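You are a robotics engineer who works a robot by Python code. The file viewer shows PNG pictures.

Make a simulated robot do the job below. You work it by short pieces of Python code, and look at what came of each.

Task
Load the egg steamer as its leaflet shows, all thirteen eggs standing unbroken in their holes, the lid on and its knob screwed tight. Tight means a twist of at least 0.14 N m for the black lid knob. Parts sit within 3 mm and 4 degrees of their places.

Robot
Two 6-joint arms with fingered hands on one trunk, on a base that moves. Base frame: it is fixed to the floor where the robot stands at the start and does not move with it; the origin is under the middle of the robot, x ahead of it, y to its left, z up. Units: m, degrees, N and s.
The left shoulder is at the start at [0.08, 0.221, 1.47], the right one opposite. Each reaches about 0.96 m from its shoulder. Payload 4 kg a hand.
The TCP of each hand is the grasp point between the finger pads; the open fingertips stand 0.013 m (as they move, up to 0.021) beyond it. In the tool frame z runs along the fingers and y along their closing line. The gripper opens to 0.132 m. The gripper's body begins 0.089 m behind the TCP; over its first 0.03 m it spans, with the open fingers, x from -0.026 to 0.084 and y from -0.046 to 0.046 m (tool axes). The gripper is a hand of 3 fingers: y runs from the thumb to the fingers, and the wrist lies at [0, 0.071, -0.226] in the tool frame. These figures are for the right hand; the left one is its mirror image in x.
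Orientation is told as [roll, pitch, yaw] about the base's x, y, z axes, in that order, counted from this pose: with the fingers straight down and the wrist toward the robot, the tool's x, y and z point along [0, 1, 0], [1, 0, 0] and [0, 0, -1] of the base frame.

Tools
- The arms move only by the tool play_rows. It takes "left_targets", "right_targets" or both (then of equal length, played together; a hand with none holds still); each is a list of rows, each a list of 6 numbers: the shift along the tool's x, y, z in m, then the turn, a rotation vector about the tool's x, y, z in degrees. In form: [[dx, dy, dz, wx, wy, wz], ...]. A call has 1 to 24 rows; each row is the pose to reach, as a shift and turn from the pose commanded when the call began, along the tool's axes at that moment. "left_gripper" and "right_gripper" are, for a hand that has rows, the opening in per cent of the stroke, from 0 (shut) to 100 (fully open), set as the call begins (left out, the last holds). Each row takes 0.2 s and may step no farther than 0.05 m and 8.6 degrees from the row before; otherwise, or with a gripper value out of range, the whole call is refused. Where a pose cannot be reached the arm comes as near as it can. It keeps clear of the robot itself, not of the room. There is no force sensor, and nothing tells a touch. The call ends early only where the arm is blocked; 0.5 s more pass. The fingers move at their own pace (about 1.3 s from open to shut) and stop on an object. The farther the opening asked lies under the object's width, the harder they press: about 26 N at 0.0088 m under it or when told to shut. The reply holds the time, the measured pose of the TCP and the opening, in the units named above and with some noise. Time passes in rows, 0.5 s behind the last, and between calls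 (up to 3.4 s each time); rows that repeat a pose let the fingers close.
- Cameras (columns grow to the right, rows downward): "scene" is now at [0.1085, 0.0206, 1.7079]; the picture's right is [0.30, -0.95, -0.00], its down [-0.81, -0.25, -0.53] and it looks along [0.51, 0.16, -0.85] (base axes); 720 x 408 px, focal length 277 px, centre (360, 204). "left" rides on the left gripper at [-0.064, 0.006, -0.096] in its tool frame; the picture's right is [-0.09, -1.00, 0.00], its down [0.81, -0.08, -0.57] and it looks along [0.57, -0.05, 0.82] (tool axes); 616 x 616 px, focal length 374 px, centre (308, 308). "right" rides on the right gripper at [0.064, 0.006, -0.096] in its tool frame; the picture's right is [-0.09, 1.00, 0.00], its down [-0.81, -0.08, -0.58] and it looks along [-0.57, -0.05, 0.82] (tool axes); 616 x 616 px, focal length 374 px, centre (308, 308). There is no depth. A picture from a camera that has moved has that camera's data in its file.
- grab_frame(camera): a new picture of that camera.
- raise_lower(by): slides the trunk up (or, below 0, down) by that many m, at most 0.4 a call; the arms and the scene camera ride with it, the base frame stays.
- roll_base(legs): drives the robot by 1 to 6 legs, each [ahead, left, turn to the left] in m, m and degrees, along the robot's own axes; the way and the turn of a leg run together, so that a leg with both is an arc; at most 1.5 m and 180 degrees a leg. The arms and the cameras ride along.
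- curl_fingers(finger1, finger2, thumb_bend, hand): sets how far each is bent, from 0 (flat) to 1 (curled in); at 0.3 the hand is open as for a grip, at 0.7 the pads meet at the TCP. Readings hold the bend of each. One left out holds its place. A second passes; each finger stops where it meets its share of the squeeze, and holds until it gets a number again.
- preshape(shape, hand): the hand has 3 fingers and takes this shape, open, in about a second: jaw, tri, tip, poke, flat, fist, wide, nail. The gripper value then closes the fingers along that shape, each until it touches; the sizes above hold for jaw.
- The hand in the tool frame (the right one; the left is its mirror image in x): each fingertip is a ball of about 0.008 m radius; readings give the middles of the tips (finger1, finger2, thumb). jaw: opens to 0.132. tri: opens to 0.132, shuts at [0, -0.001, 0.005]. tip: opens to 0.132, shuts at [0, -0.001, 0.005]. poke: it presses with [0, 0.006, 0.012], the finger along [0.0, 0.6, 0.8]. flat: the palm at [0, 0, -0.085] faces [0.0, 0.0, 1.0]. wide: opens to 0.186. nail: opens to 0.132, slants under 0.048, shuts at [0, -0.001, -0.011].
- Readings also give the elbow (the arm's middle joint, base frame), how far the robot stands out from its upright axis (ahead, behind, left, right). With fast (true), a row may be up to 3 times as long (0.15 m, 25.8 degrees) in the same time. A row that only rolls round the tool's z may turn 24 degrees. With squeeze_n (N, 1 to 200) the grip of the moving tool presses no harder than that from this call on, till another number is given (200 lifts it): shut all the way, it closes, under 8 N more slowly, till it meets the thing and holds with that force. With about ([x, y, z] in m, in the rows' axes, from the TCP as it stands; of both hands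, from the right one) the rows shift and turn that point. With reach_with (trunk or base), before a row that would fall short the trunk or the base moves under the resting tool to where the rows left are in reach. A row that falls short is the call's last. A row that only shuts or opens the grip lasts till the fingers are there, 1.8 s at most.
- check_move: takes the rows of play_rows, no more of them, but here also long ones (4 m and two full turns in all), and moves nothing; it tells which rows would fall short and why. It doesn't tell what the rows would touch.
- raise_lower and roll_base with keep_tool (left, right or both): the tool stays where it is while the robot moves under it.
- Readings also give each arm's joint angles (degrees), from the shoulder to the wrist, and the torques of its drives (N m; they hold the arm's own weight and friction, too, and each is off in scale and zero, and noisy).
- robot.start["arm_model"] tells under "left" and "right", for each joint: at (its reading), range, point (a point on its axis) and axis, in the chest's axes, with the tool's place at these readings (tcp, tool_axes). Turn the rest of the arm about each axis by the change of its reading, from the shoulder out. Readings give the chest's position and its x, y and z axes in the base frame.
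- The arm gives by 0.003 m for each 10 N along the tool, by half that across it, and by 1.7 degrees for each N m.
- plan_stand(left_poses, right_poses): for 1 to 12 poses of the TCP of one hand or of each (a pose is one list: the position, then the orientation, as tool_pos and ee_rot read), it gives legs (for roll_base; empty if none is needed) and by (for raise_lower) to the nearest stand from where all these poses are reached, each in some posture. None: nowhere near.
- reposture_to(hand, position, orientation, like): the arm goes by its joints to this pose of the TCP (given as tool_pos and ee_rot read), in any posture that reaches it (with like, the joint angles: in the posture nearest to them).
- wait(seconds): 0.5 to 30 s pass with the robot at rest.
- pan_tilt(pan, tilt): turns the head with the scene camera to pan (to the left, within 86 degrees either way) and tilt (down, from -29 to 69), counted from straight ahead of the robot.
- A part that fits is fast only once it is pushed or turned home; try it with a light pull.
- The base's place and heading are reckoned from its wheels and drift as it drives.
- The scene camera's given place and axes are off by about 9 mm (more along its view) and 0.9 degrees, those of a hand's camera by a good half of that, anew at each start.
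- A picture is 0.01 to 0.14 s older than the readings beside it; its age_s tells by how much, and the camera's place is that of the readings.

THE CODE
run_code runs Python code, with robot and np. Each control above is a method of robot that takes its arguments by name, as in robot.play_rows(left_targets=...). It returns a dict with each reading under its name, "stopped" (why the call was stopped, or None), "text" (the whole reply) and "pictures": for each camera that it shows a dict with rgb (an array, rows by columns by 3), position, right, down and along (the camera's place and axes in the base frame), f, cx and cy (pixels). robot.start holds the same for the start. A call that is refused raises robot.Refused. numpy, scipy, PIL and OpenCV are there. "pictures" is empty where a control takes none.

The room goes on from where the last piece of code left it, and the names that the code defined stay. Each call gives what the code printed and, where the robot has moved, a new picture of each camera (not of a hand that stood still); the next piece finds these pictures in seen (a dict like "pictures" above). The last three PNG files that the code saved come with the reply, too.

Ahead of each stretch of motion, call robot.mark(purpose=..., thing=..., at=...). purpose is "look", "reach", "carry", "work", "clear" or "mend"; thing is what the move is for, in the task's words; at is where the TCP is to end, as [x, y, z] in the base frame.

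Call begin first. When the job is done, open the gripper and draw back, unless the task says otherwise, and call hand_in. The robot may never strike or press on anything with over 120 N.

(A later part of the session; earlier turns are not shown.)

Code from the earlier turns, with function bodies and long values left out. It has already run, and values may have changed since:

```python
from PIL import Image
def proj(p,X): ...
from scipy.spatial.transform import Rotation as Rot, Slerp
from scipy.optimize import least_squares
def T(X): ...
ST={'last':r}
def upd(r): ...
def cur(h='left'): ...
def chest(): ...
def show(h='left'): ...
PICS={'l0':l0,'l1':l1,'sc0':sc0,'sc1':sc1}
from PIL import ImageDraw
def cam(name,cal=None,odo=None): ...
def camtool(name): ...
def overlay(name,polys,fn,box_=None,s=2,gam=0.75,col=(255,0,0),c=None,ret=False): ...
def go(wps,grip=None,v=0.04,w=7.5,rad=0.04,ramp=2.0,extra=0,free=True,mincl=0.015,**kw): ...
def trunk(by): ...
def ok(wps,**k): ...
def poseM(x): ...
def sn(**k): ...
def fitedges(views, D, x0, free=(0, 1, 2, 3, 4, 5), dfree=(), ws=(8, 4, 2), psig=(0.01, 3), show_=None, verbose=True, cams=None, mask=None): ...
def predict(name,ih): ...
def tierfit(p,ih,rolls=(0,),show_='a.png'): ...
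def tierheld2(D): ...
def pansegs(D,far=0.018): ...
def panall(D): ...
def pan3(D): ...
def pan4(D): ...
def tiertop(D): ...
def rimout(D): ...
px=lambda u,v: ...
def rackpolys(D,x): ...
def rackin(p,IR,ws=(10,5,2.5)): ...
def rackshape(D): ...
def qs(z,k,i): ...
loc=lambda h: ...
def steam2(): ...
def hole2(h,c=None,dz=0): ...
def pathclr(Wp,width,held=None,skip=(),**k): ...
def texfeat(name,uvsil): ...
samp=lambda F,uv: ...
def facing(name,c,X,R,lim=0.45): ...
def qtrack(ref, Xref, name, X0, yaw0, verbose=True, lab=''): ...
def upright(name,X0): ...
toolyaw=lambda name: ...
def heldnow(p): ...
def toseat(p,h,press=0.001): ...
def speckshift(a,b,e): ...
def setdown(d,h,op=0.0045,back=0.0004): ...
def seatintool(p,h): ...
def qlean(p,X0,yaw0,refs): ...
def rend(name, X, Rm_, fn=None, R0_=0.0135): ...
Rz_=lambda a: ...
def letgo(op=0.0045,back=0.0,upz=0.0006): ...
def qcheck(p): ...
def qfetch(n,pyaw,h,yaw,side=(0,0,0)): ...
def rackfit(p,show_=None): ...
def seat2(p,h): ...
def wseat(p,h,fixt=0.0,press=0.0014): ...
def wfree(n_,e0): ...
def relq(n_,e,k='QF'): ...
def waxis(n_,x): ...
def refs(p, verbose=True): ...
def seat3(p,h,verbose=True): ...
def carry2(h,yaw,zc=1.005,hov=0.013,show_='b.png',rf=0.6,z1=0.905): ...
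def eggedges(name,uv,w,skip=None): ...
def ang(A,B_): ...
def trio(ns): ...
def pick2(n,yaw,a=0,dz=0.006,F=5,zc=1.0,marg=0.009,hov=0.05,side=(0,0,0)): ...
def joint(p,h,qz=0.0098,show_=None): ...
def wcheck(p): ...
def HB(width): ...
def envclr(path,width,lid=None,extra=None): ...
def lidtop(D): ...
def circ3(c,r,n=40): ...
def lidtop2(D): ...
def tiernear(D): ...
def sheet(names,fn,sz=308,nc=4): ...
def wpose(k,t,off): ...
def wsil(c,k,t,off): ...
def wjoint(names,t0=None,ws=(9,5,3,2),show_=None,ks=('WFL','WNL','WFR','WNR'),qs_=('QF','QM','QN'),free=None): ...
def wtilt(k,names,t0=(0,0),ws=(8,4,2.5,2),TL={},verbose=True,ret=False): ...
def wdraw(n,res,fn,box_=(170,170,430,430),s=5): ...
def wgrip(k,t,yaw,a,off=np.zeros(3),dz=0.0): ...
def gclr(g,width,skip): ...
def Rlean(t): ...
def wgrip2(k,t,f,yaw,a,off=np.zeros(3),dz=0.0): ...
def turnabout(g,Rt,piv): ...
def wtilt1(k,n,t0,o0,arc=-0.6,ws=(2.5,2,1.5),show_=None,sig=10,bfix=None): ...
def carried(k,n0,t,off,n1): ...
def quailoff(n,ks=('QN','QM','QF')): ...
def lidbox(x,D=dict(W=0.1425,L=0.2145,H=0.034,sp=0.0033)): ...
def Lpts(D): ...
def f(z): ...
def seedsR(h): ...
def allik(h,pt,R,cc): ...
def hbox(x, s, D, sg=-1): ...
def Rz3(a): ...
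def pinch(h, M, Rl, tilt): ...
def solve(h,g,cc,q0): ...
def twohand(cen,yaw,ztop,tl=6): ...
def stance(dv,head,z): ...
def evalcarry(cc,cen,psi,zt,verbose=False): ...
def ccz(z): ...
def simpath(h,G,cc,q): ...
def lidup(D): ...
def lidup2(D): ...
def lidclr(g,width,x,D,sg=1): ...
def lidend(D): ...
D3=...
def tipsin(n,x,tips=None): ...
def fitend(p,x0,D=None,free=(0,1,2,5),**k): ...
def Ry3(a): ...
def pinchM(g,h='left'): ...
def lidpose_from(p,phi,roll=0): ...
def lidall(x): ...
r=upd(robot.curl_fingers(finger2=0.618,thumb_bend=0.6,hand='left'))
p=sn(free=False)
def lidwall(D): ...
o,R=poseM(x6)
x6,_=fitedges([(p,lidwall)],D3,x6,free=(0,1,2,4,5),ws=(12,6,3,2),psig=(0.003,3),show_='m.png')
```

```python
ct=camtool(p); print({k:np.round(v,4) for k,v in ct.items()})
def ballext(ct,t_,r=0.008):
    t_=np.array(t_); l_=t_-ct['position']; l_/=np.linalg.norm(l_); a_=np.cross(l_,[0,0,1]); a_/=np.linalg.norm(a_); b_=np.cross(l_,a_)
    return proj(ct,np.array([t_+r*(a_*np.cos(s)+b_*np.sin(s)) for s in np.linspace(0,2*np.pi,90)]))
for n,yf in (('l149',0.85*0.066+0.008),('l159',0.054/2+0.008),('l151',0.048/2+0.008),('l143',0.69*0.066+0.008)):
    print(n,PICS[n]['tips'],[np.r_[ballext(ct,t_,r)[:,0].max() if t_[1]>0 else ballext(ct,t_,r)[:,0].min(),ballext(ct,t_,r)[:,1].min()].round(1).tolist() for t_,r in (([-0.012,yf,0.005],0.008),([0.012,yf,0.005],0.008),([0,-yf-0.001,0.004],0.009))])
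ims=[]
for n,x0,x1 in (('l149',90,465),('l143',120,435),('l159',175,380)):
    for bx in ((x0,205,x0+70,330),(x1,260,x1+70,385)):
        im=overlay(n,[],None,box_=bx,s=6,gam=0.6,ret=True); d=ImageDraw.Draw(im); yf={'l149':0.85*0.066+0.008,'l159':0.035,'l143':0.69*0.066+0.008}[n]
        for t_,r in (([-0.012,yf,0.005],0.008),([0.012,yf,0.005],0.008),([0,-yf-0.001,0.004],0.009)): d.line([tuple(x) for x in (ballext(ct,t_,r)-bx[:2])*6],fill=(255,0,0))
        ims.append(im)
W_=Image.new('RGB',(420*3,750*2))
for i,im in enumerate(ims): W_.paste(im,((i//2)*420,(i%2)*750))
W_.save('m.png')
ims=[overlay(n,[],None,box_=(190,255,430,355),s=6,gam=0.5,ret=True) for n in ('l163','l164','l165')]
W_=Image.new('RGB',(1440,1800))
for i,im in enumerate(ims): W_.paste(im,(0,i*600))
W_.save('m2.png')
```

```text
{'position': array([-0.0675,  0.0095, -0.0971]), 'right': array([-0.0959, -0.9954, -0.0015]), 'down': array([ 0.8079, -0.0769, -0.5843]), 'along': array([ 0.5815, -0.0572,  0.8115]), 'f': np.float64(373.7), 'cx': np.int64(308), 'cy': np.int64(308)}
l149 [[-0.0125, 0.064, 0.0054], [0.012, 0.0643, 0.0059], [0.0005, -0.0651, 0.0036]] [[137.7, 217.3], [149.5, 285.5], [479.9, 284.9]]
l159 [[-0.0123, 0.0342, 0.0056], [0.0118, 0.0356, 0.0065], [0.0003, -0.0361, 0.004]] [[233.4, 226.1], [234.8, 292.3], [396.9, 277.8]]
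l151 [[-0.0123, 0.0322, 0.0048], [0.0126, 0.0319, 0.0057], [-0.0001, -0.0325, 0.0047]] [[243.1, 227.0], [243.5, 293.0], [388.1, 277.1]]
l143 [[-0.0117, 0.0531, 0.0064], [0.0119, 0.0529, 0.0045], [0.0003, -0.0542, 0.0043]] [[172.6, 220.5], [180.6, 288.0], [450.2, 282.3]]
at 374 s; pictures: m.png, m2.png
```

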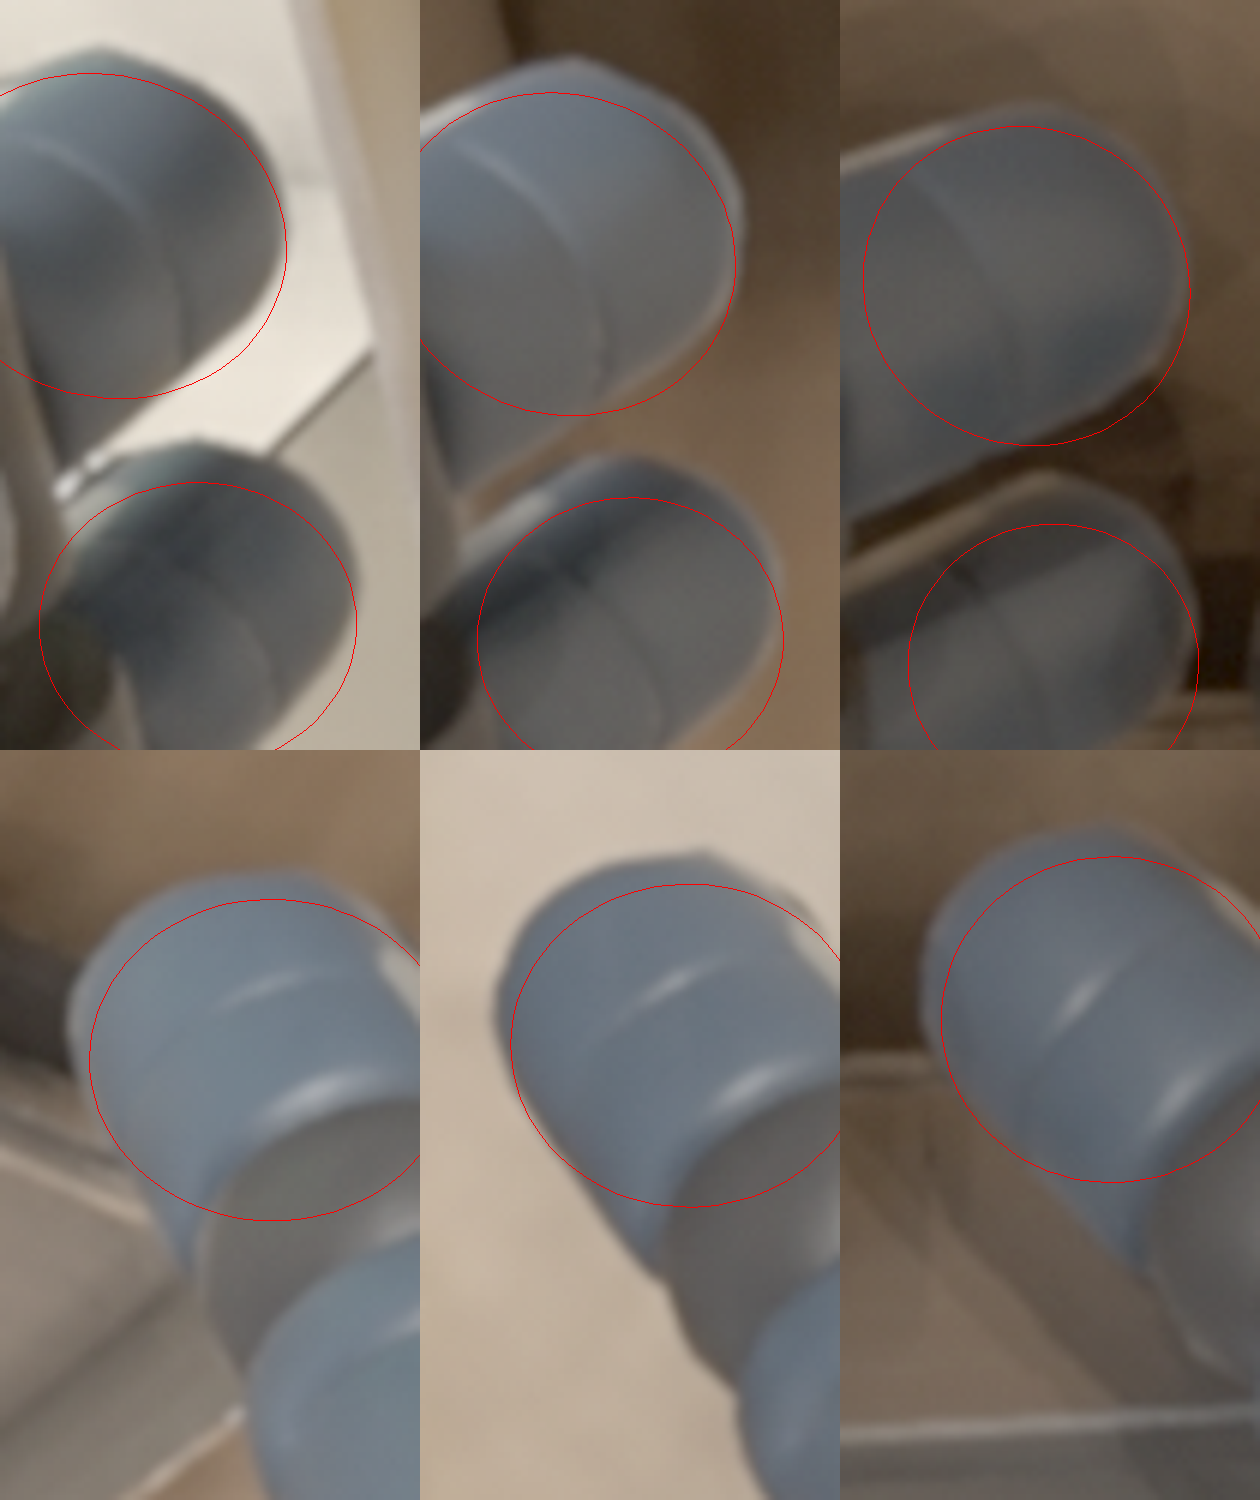

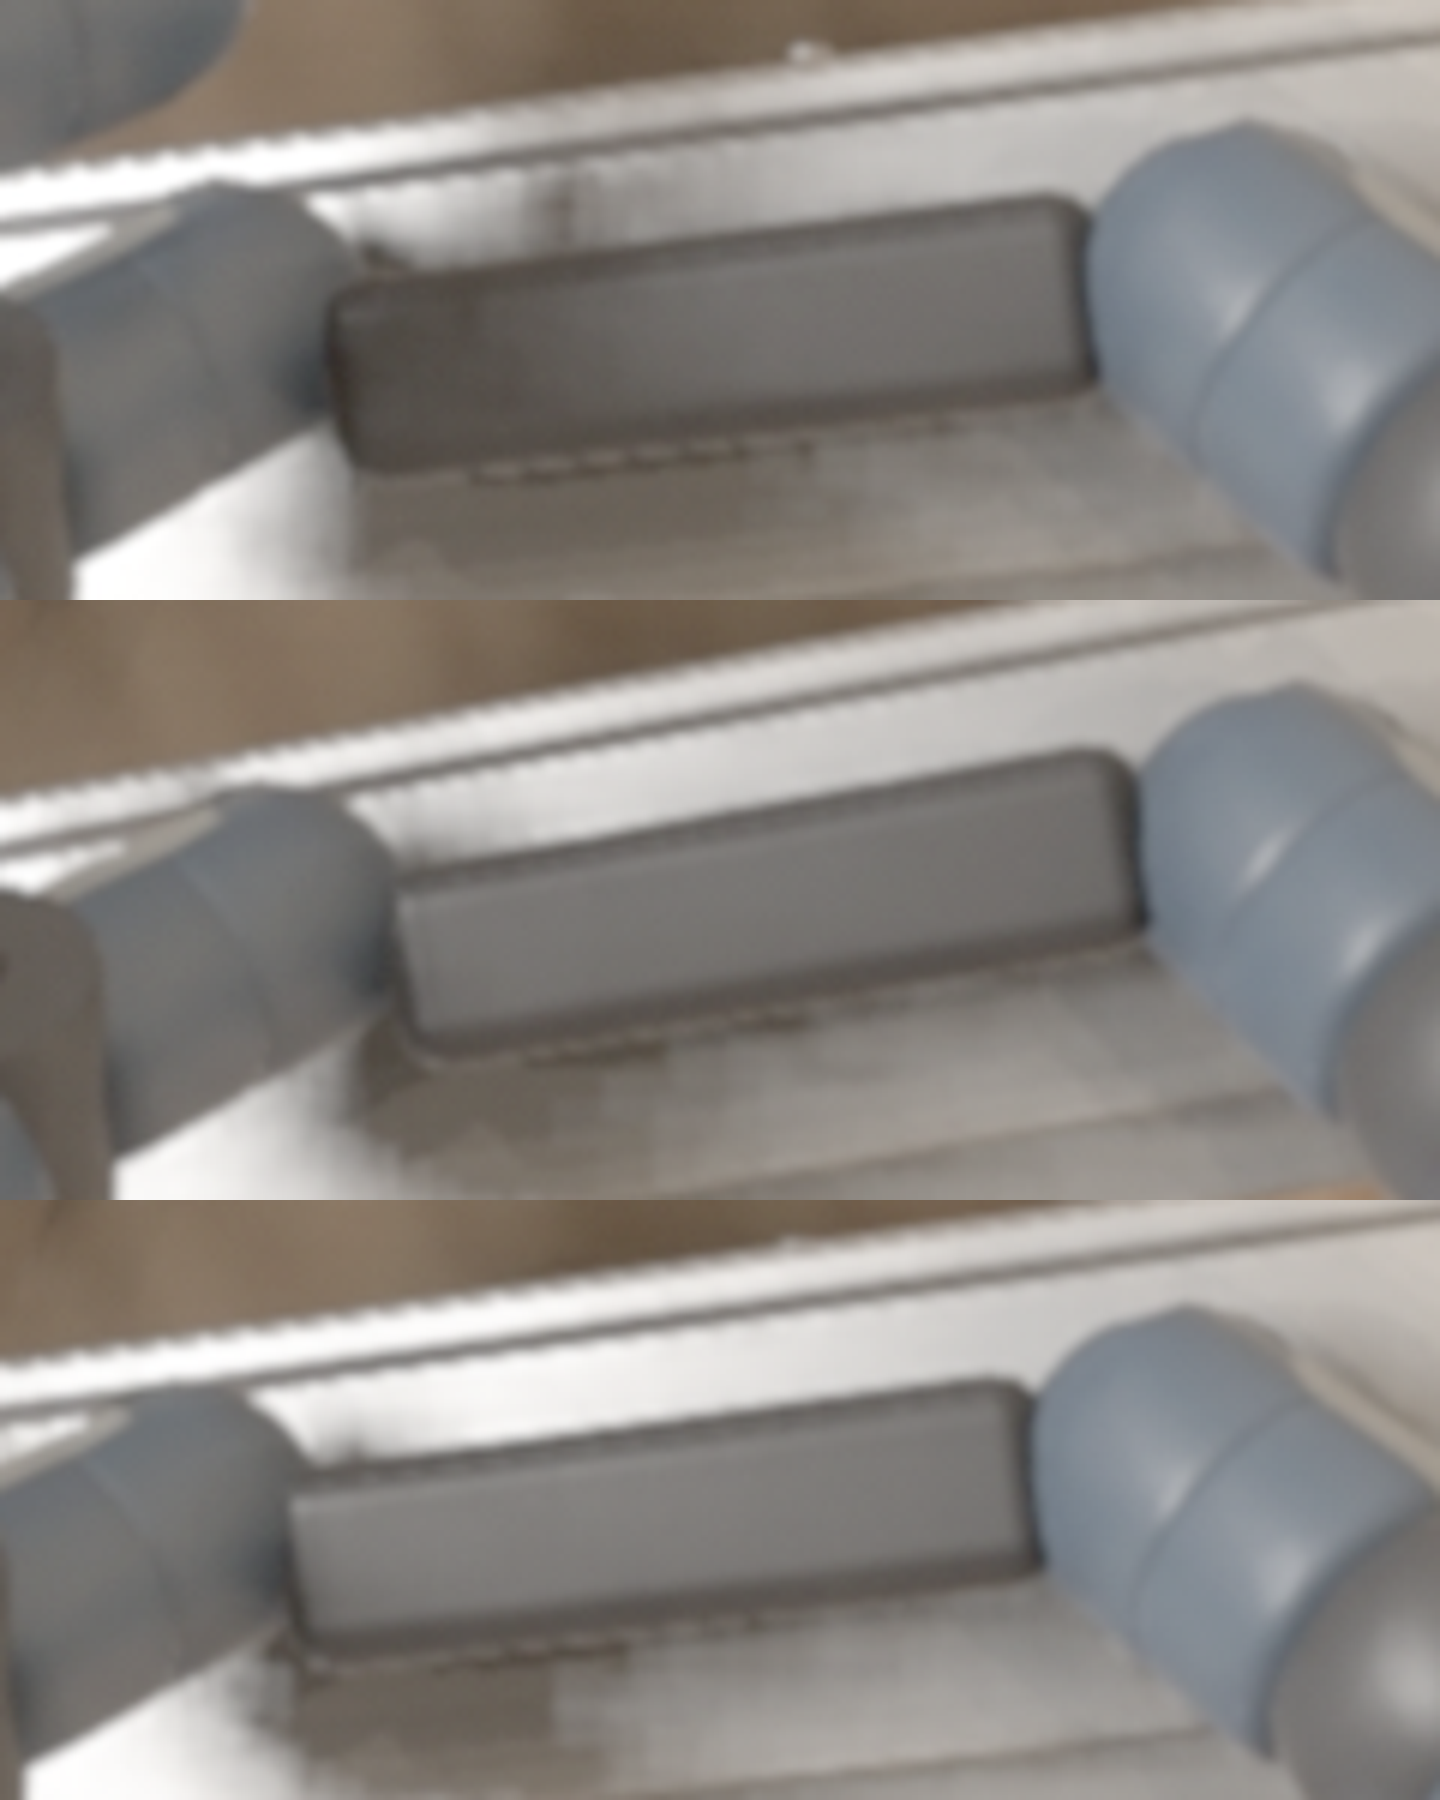

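```python
M0=pinchM(ST['cmd']); Mm=pinchM(cur()); print(M0,Mm)
Wp=[pinch('left',np.array([0.888,-0.16,M0[2]]),Rz3(-5.5)@Ry3(-0.5),0),pinch('left',np.array([0.886,-0.085,M0[2]]),Rz3(-1.5)@Ry3(0),0)]
FOOT=np.array([0.886,-0.085-0.1435,M0[2]-(0.248*np.sin(np.radians(53.5))+0.005*np.cos(np.radians(53.5)))]); print(FOOT)
def arcM(phi,rho): f=np.radians(phi); return FOOT+[0,rho*np.cos(f)-0.005*np.sin(f),rho*np.sin(f)+0.005*np.cos(f)]
Wa=[pinch('left',arcM(ph,np.interp(ph,[53.5,62,80,84],[0.248,0.247,0.2405,0.240])),Rz3(-1.5)@Ry3(np.interp(ph,[53.5,84],[0,3.5])),0) for ph in np.linspace(53.5,84,9)[1:]]
print(simpath('left',Wp+Wa,chest(),ST['last']['left_joint angles']).round(1))
if ok(Wp,v=0.025):
    r=go(Wp,v=0.025,ramp=2.5,free=False)
    p=sn(free=False); print(p)
    def fitwall(p,phi,roll,dz=-0.002,**k):
        x=lidpose_from(p,phi,roll); o,R=poseM(x); x[:3]+=R@[-0.002,-0.006,dz]
        x,_=fitedges([(p,lidwall2)],D3,x,free=(0,1,2,4,5),ws=(12,6,3,2),psig=(0.003,3),**k); print(((tipsin(p,x)-[0,D3['L']/2,0])*1000).round(1)[1:].tolist()); return x
    def lidwall2(D):
        w,l,H=D['W']/2,D['L']/2,D['H']
        return [((-w,l,0),(w,l,0),(0,0,-1),-1,1),((w,l,0.003),(w,l,H),(1,0,0),0,1),((-w,l,0),(-w,l,0.012),(-1,0,0),-1,1),((-0.04,l-D['ins'],H+D['sp']),(0.035,l-D['ins'],H+D['sp']),(0,0,1),0,1)]
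    fitwall('l165',53.5,0); x7=fitwall(p,53.5,0,show_='m.png')
```

```text
[ 0.8897 -0.2356  1.0023] [ 0.8895 -0.2351  1.0018]
[ 0.886  -0.2285  0.7999]
[[  -4.8   48.6    0.    53.7   -6.7  -62.3 -170.     0.     0.1]
 [   0.9   42.5    0.    65.2   -5.4  -67.9 -172.     0.4    0.2]
 [  -0.2   44.1    0.    63.7   -5.7  -68.6 -171.3    0.     0.1]
 [  -1.3   45.8    0.    62.    -6.3  -69.1 -170.1    0.     0.1]
 [  -2.5   47.6    0.    59.7   -7.   -69.1 -168.8    0.     0.1]
 [  -3.7   49.5    0.    56.9   -7.6  -68.9 -167.5    0.     0.1]
 [  -4.9   51.6    0.    53.7   -8.3  -68.3 -166.1    0.     0.1]
 [  -6.1   53.8    0.    49.9   -8.9  -67.3 -164.7    0.     0.1]
 [  -7.2   56.2    0.    45.4   -9.6  -65.8 -163.2    0.     0.2]
 [  -8.3   59.1    0.    40.1  -10.3  -64.  -161.5    0.     0.2]]
rows 9 err 0.4 leaflet clear 0.128 jump 6 qend [   1.   42.    0.   65.   -5.  -68. -172.] min [ -10.   42.    0.   36.   -8.  -68. -172.] max [   1.   57.    0.   65.   -5.  -53. -168.]
t 376.4 TCP(table) [ 0.8869 -0.0796  1.0086] rpy(table) [ -0.3   0.1 166.2] w 0.1062 q [1.0, 41.5, 0.0, 66.6, -5.1, -68.2, -172.8] chest z 1.4211
  meas-cmd mm [-0.5 -0.4  1.3] deg [ 0.27 -0.17 -0.2 ] tips [[-0.0125, 0.096, -0.0063], [0.0115, 0.031, 0.0062], [-0.0002, -0.0241, 0.0013]] tq [-0.82, 22.12, -0.37, 7.38, -0.08, 0.62, -0.04]
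l166
pose [ 0.8762 -0.2957  0.8945] [ 53.5    1.89 -11.54] {} sd [0.0011 0.0003 0.0001 0.7453 0.5412]
    [(12, -0.4), (24, -0.0), (24, -0.0), (24, -0.1)]
[[-33.1, 12.3, 12.5], [22.8, 19.8, 16.4]]
pose [ 0.8792 -0.1473  0.8954] [53.5   2.76 -2.86] {} sd [0.0012 0.0002 0.0001 0.7708 0.6058]
    [(11, -0.3), (24, -0.0), (24, -0.0), (24, -0.1)]
[[-33.0, 12.9, 12.6], [23.0, 19.7, 16.3]]
at 376 s; pictures: scene, left, m.png
```

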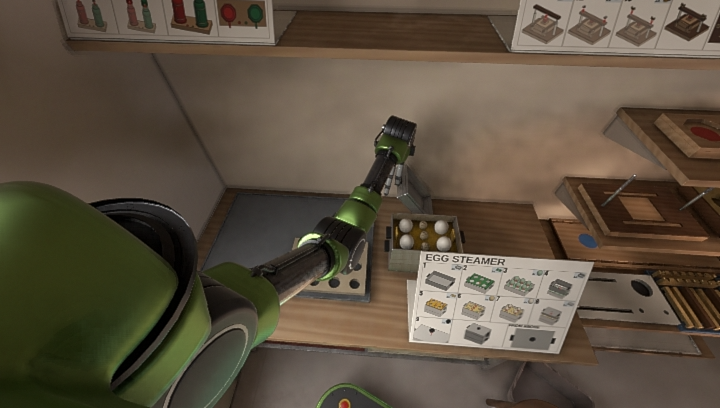

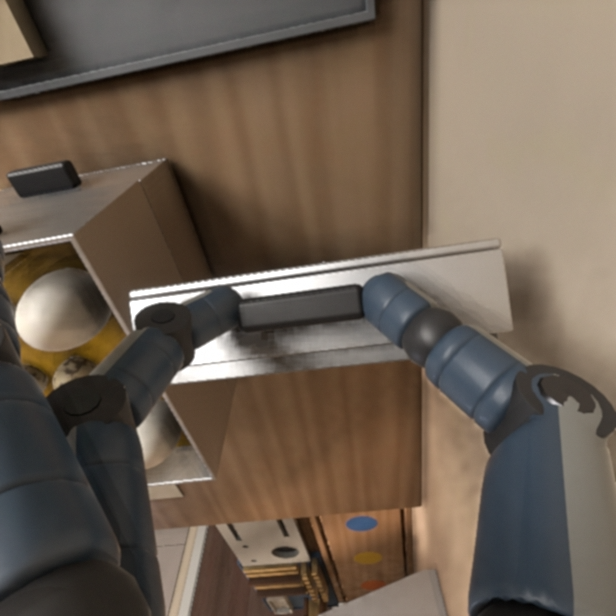

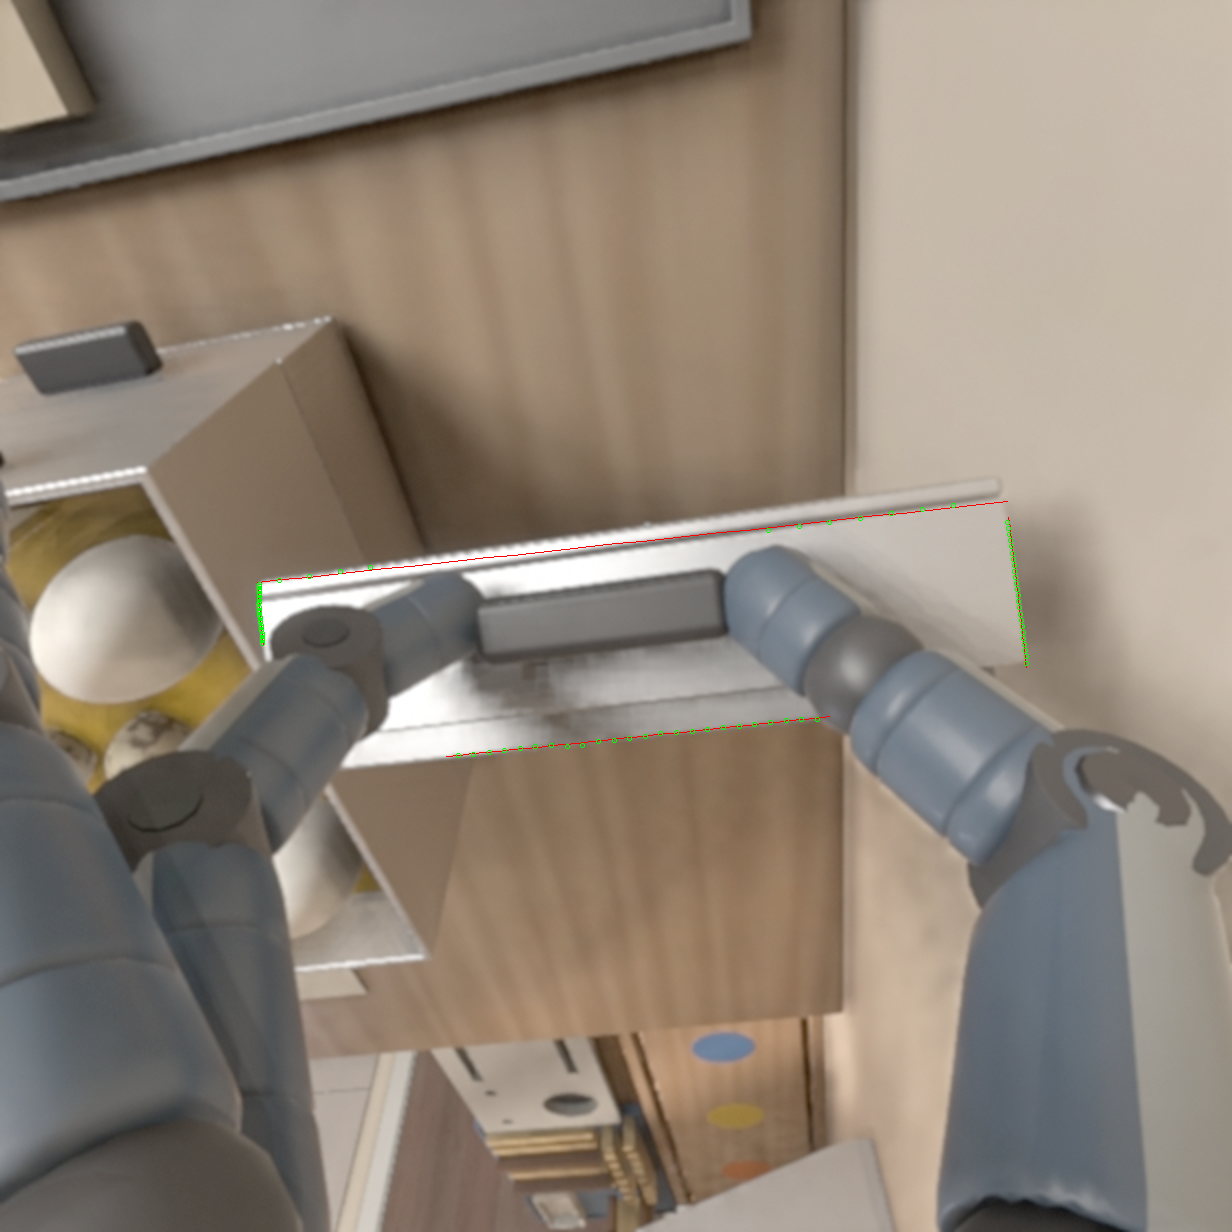

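```python
if ok(Wa,v=0.014):
    r=go(Wa,v=0.014,rad=0.005,ramp=2.5,free=False)
    p=sn(free=False); print(p, pinchM(cur()))
    x8=lidpose_from(p,83,0); o,R=poseM(x8); x8[:3]+=R@[-0.003,0,-0.001]
    overlay(p,lidall(x8)+[[R@[0,0,z]+o for z in (0,-0.012)]],'m.png',box_=(90,0,560,420),s=3,gam=0.6)
```

```text
rows 12 err 0.2 leaflet clear 0.145 jump 4 qend [  -8.   59.    0.   40.  -10.  -64. -162.] min [  -8.   43.    0.   40.  -10.  -69. -172.] max [   1.   59.    0.   65.   -5.  -64. -162.]
t 379.5 TCP(table) [ 0.8893 -0.2063  1.0487] rpy(table) [  0.9  -2.5 166.5] w 0.1176 q [-8.4, 57.5, 0.0, 43.2, -10.5, -64.5, -161.5] chest z 1.4209
  meas-cmd mm [ 1.6 -3.8  4.6] deg [-0.38 -0.86  0.13] tips [[-0.0121, 0.1, -0.01], [0.0126, 0.0237, 0.0032], [0.0003, -0.0307, 0.0043]] tq [-1.16, 18.36, -0.49, 3.31, 0.32, -0.42, -0.09]
l167 [ 0.8877 -0.2122  1.0438]
at 379 s; pictures: scene, left, m.png
```

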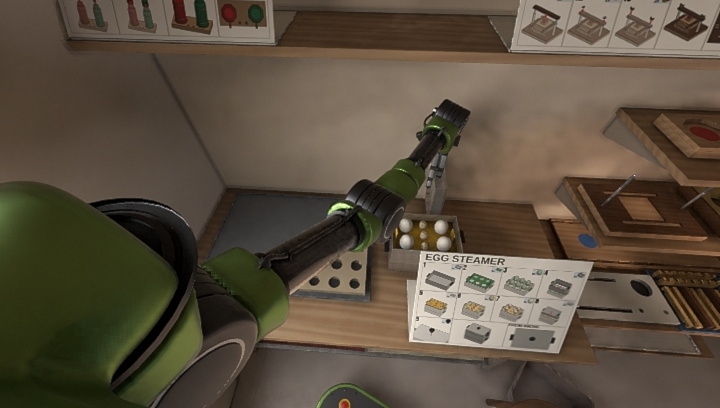

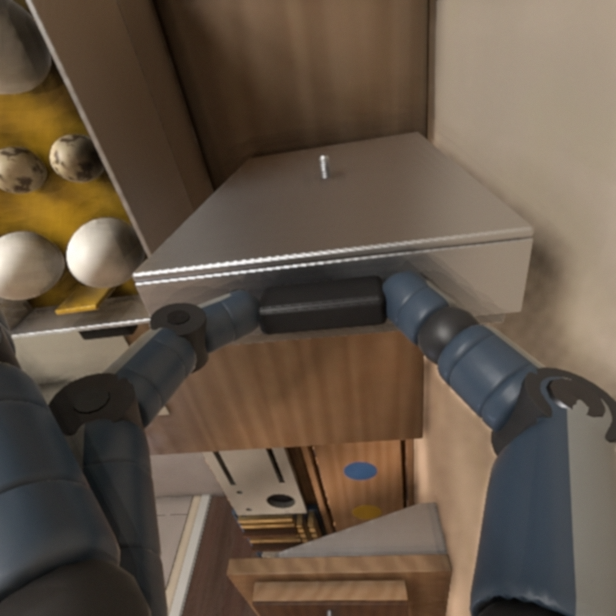

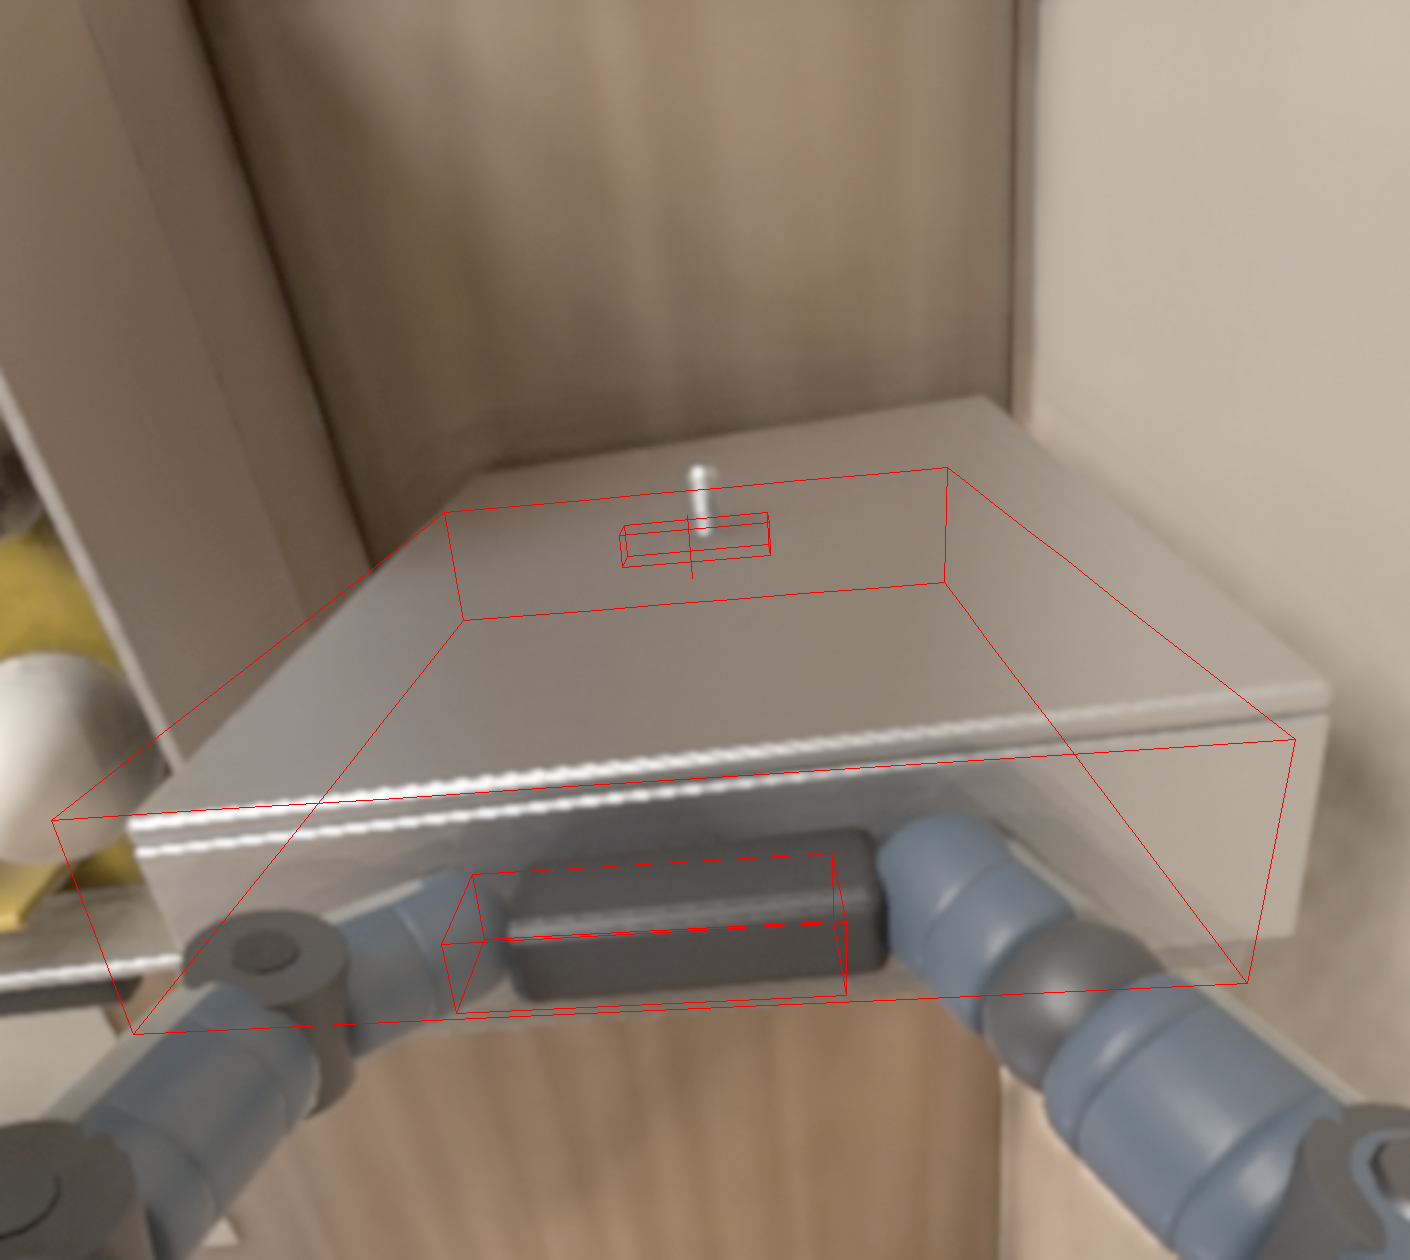

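```python
def fitcorners(p,pts,x0,D=None):
    D=D or D3; w,l=D['W']/2,D['L']/2; c=cam(p)
    def f(x):
        o,R=poseM(x); return np.concatenate([proj(c,R@np.array([a*w,b*l,z])+o)-uv for (a,b,z),uv in pts])
    s=least_squares(f,x0,x_scale=[.001]*3+[1]*3); return s.x,s.fun.round(1)
x8,e=fitcorners(p,[((-1,1,0),(90+127/3,819/3)),((1,1,0),(90+1328/3,680/3)),((1,-1,0),(90+985/3,395/3)),((-1,-1,0),(90+472/3,476/3)),((1,1,0.0312),(90+1294/3,936/3))],x8); print(x8,e)
def lidface(D):
    w,l,H=D['W']/2,D['L']/2,D['H']
    return [((w,l,0),(w,-l,0),(1,0,0),0,1),((-w,l,0),(-w,-l,0),(-1,0,0),0,1),((-w,-l,0),(w,-l,0),(0,-1,0),0,1),((w,l,0.003),(w,l,H),(1,0,0),0,1),((-w,l,0.002),(-w,l,0.014),(-1,0,0),0,1),((-w,l,0),(w,l,0),(0,-1,0),-1,1),((0.055,l,H),(w,l,H),(0,0,1),0,1)]
def fitface(p,x0,D=None,**k):
    x,D_=fitedges([(p,lidface)],D or D3,x0,ws=(5,3,2),psig=(0.003,3),**k); print('   tips',((tipsin(p,x)-[0,D_['L']/2,0])*1000).round(1)[1:].tolist()); return x,D_
for L_ in (0.2135,0.217):
    x9,_=fitface(p,x8,dict(D3,L=L_),show_='m.png'); o,R=poseM(x9); print('foot z',[(R@[a,-L_/2-0.0165,h]+o)[2].round(4) for a in(-0.022,0.022) for h in(0.0105,0.0195)])
```

```text
[ 0.8912 -0.206   0.9192 86.1253 -1.0874  0.9706] [-1.   0.7  1.5  1.9 -0.5  0.7  1.6 -0.5 -1.2 -3. ]
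pose [ 0.8913 -0.2051  0.9216] [86.07 -1.25  1.41] {} sd [0.0002 0.0001 0.0001 0.0367 0.1378 0.0726]
    [(13, 1.5), (24, 0.2), (24, -0.1), (24, -0.0), (24, -0.2), (24, -0.0), 0]
   tips [[-26.2, 18.0, 15.0], [29.3, 13.0, 16.8]]
foot z [np.float64(0.799), np.float64(0.7996), np.float64(0.7999), np.float64(0.8005)]
pose [ 0.8916 -0.2059  0.9202] [86.24 -1.41  0.86] {} sd [0.0001 0.0001 0.0001 0.0587 0.0958 0.0748]
    [(21, -0.3), (24, 0.0), (24, -0.2), (24, 0.1), (24, -0.1), (10, -2.0), (24, -0.1)]
   tips [[-26.1, 17.9, 14.1], [29.5, 12.8, 15.4]]
foot z [np.float64(0.7956), np.float64(0.7962), np.float64(0.7967), np.float64(0.7973)]
at 379 s; pictures: m.png
```

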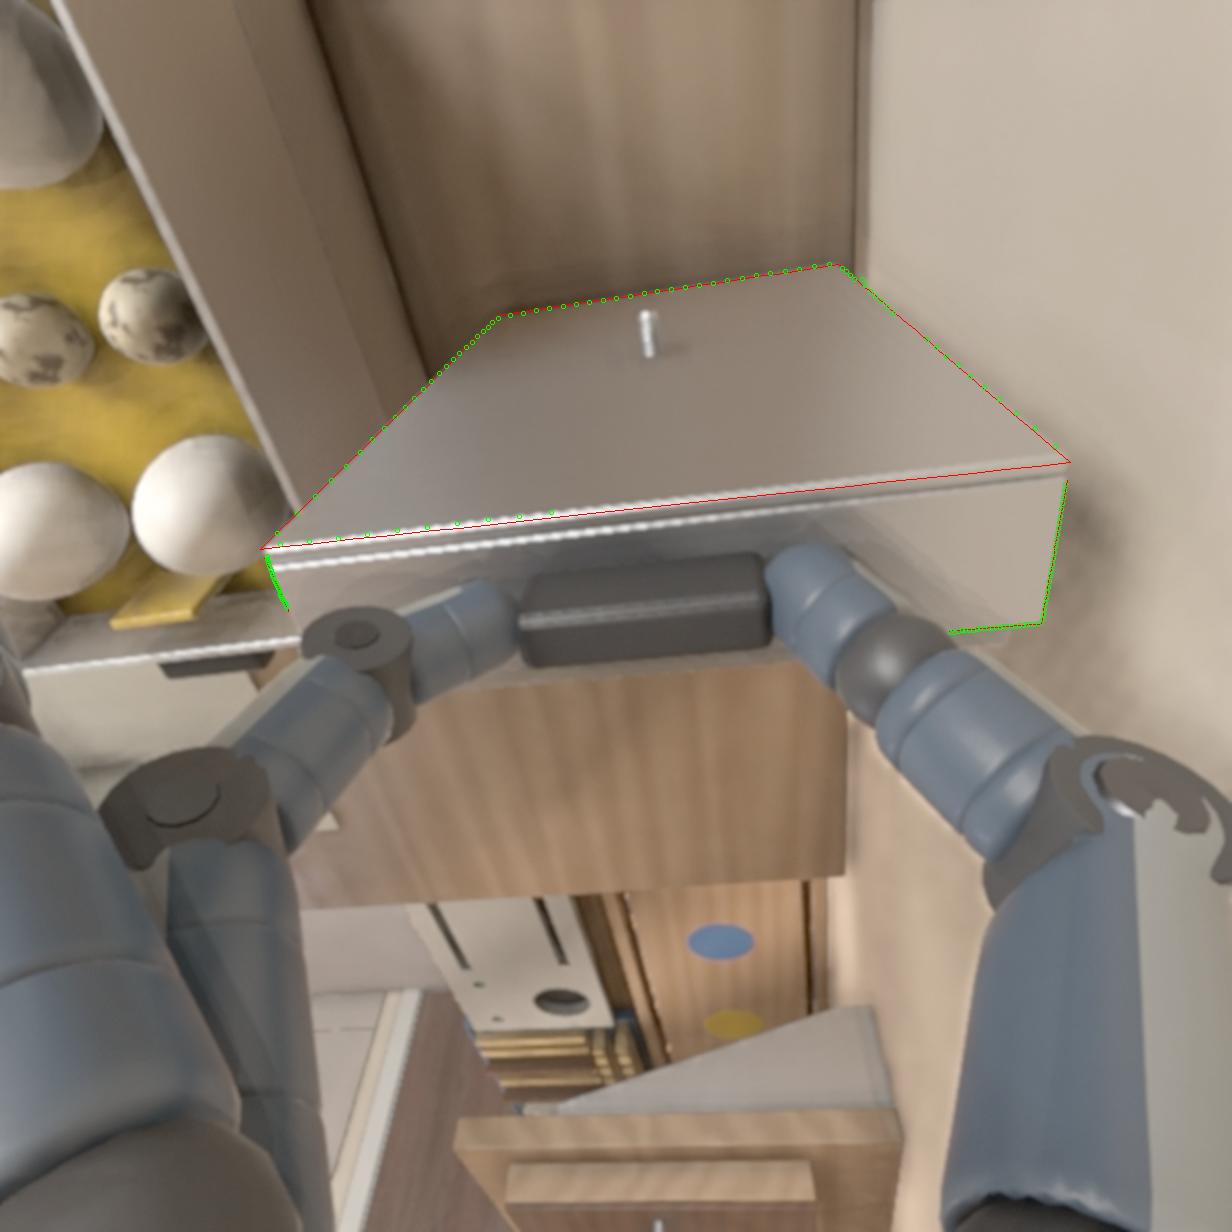

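```python
print(ST['last']['left_bend'])
D3['L']=0.2135
r=upd(robot.curl_fingers(finger2=0.573,thumb_bend=0.573,hand='left')); show(); print(r['left_bend'],r['left_fingertips'],r['left_joint torques'],r.get('stopped'),(T(cur()[0]-ST['cmd'][0])*1000).round(1))
p=sn(free=False); print(p)
x9,_=fitface(p,x8+[-0.003,0,0.002,0,0,0.8],show_='m.png')
```

```text
[0.03, 0.61, 0.56]
t 381.0 TCP(table) [ 0.8884 -0.2058  1.0463] rpy(table) [  0.9  -2.8 166.3] w 0.1257 q [-8.4, 57.4, 0.0, 43.1, -10.3, -64.5, -161.6] chest z 1.4209
[0.04, 0.58, 0.48] [[-0.0122, 0.0994, -0.009], [0.012, 0.029, 0.0036], [-0.0009, -0.0401, 0.0025]] [-0.73, 21.38, -0.3, 4.91, 0.11, -0.04, -0.07] None [ 0.7 -3.2  2.2]
l168
pose [ 0.8892 -0.2042  0.9227] [85.47 -1.42  2.17] {} sd [0.0001 0.0001 0.0002 0.0591 0.1301 0.1268]
    [(20, -0.0), (7, 1.5), (24, -0.1), (2, 1.3), (15, -0.0), (1, -0.2), (6, -0.0)]
   tips [[-30.0, 14.9, 14.5], [39.9, 10.2, 20.6]]
at 381 s; pictures: scene, left, m.png
```

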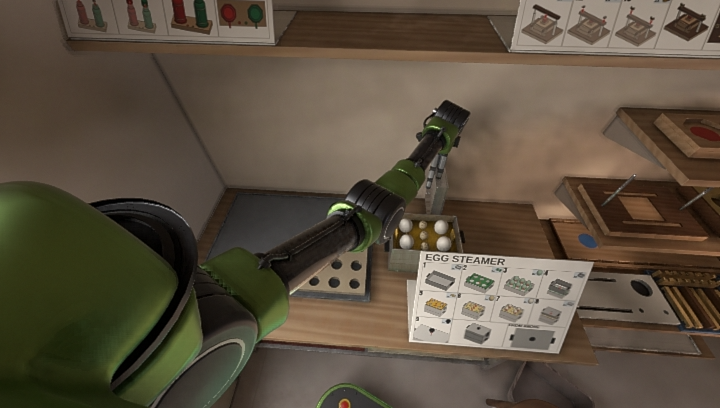

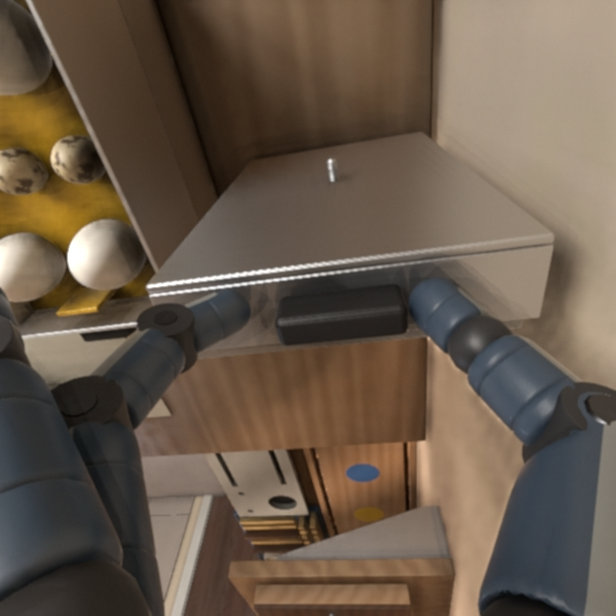

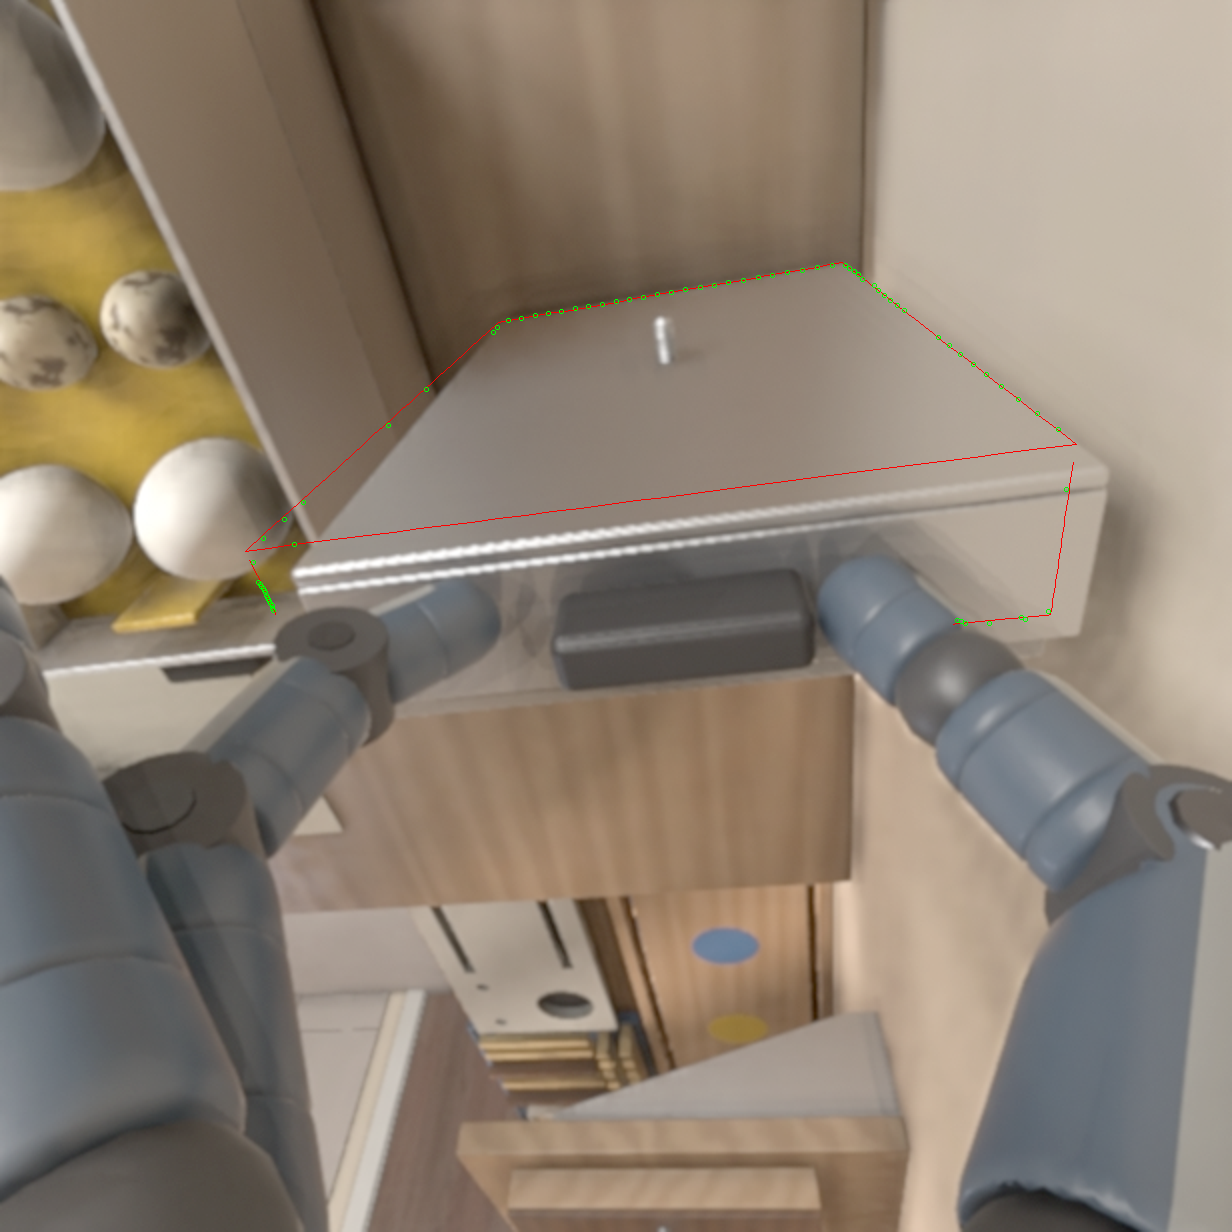

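```python
x8,e=fitcorners(p,[((-1,1,0),(146,284.5)),((1,1,0),(555,231)),((1,-1,0),(422,131.5)),((-1,-1,0),(250,160)),((1,1,0.0312),(541,317))],x8); print(x8,e)
x9,_=fitface(p,x8,show_='m2.png'); o,R=poseM(x9); print('foot z',[(R@[a,-D3['L']/2-0.0165,h]+o)[2].round(4) for a in(-0.022,0.022) for h in(0.0105,0.0195)])
print('lid axes',R.round(3)); 
overlay(p,[],'m.png',box_=(170,250,480,370),s=4.6,gam=0.7)
```

```text
[ 0.8939 -0.2068  0.9218 86.8538  0.1646  1.3932] [-0.9  0.3  1.3  2.5  0.5  0.3  0.4  0.4 -1.  -3.5]
pose [ 0.8942 -0.2071  0.9226] [87.06 -0.31  1.31] {} sd [0.0001 0.0001 0.0001 0.0591 0.1016 0.0823]
    [(20, 0.1), (24, 0.0), (24, -0.2), (24, -0.0), (19, 0.1), (9, -2.4), (22, -0.1)]
   tips [[-37.2, 15.0, 8.5], [32.8, 11.8, 13.8]]
foot z [np.float64(0.7999), np.float64(0.8004), np.float64(0.8001), np.float64(0.8006)]
lid axes [[ 1.    -0.007  0.023]
 [ 0.023  0.051 -0.998]
 [ 0.005  0.999  0.051]]
at 381 s; pictures: m2.png, m.png
```

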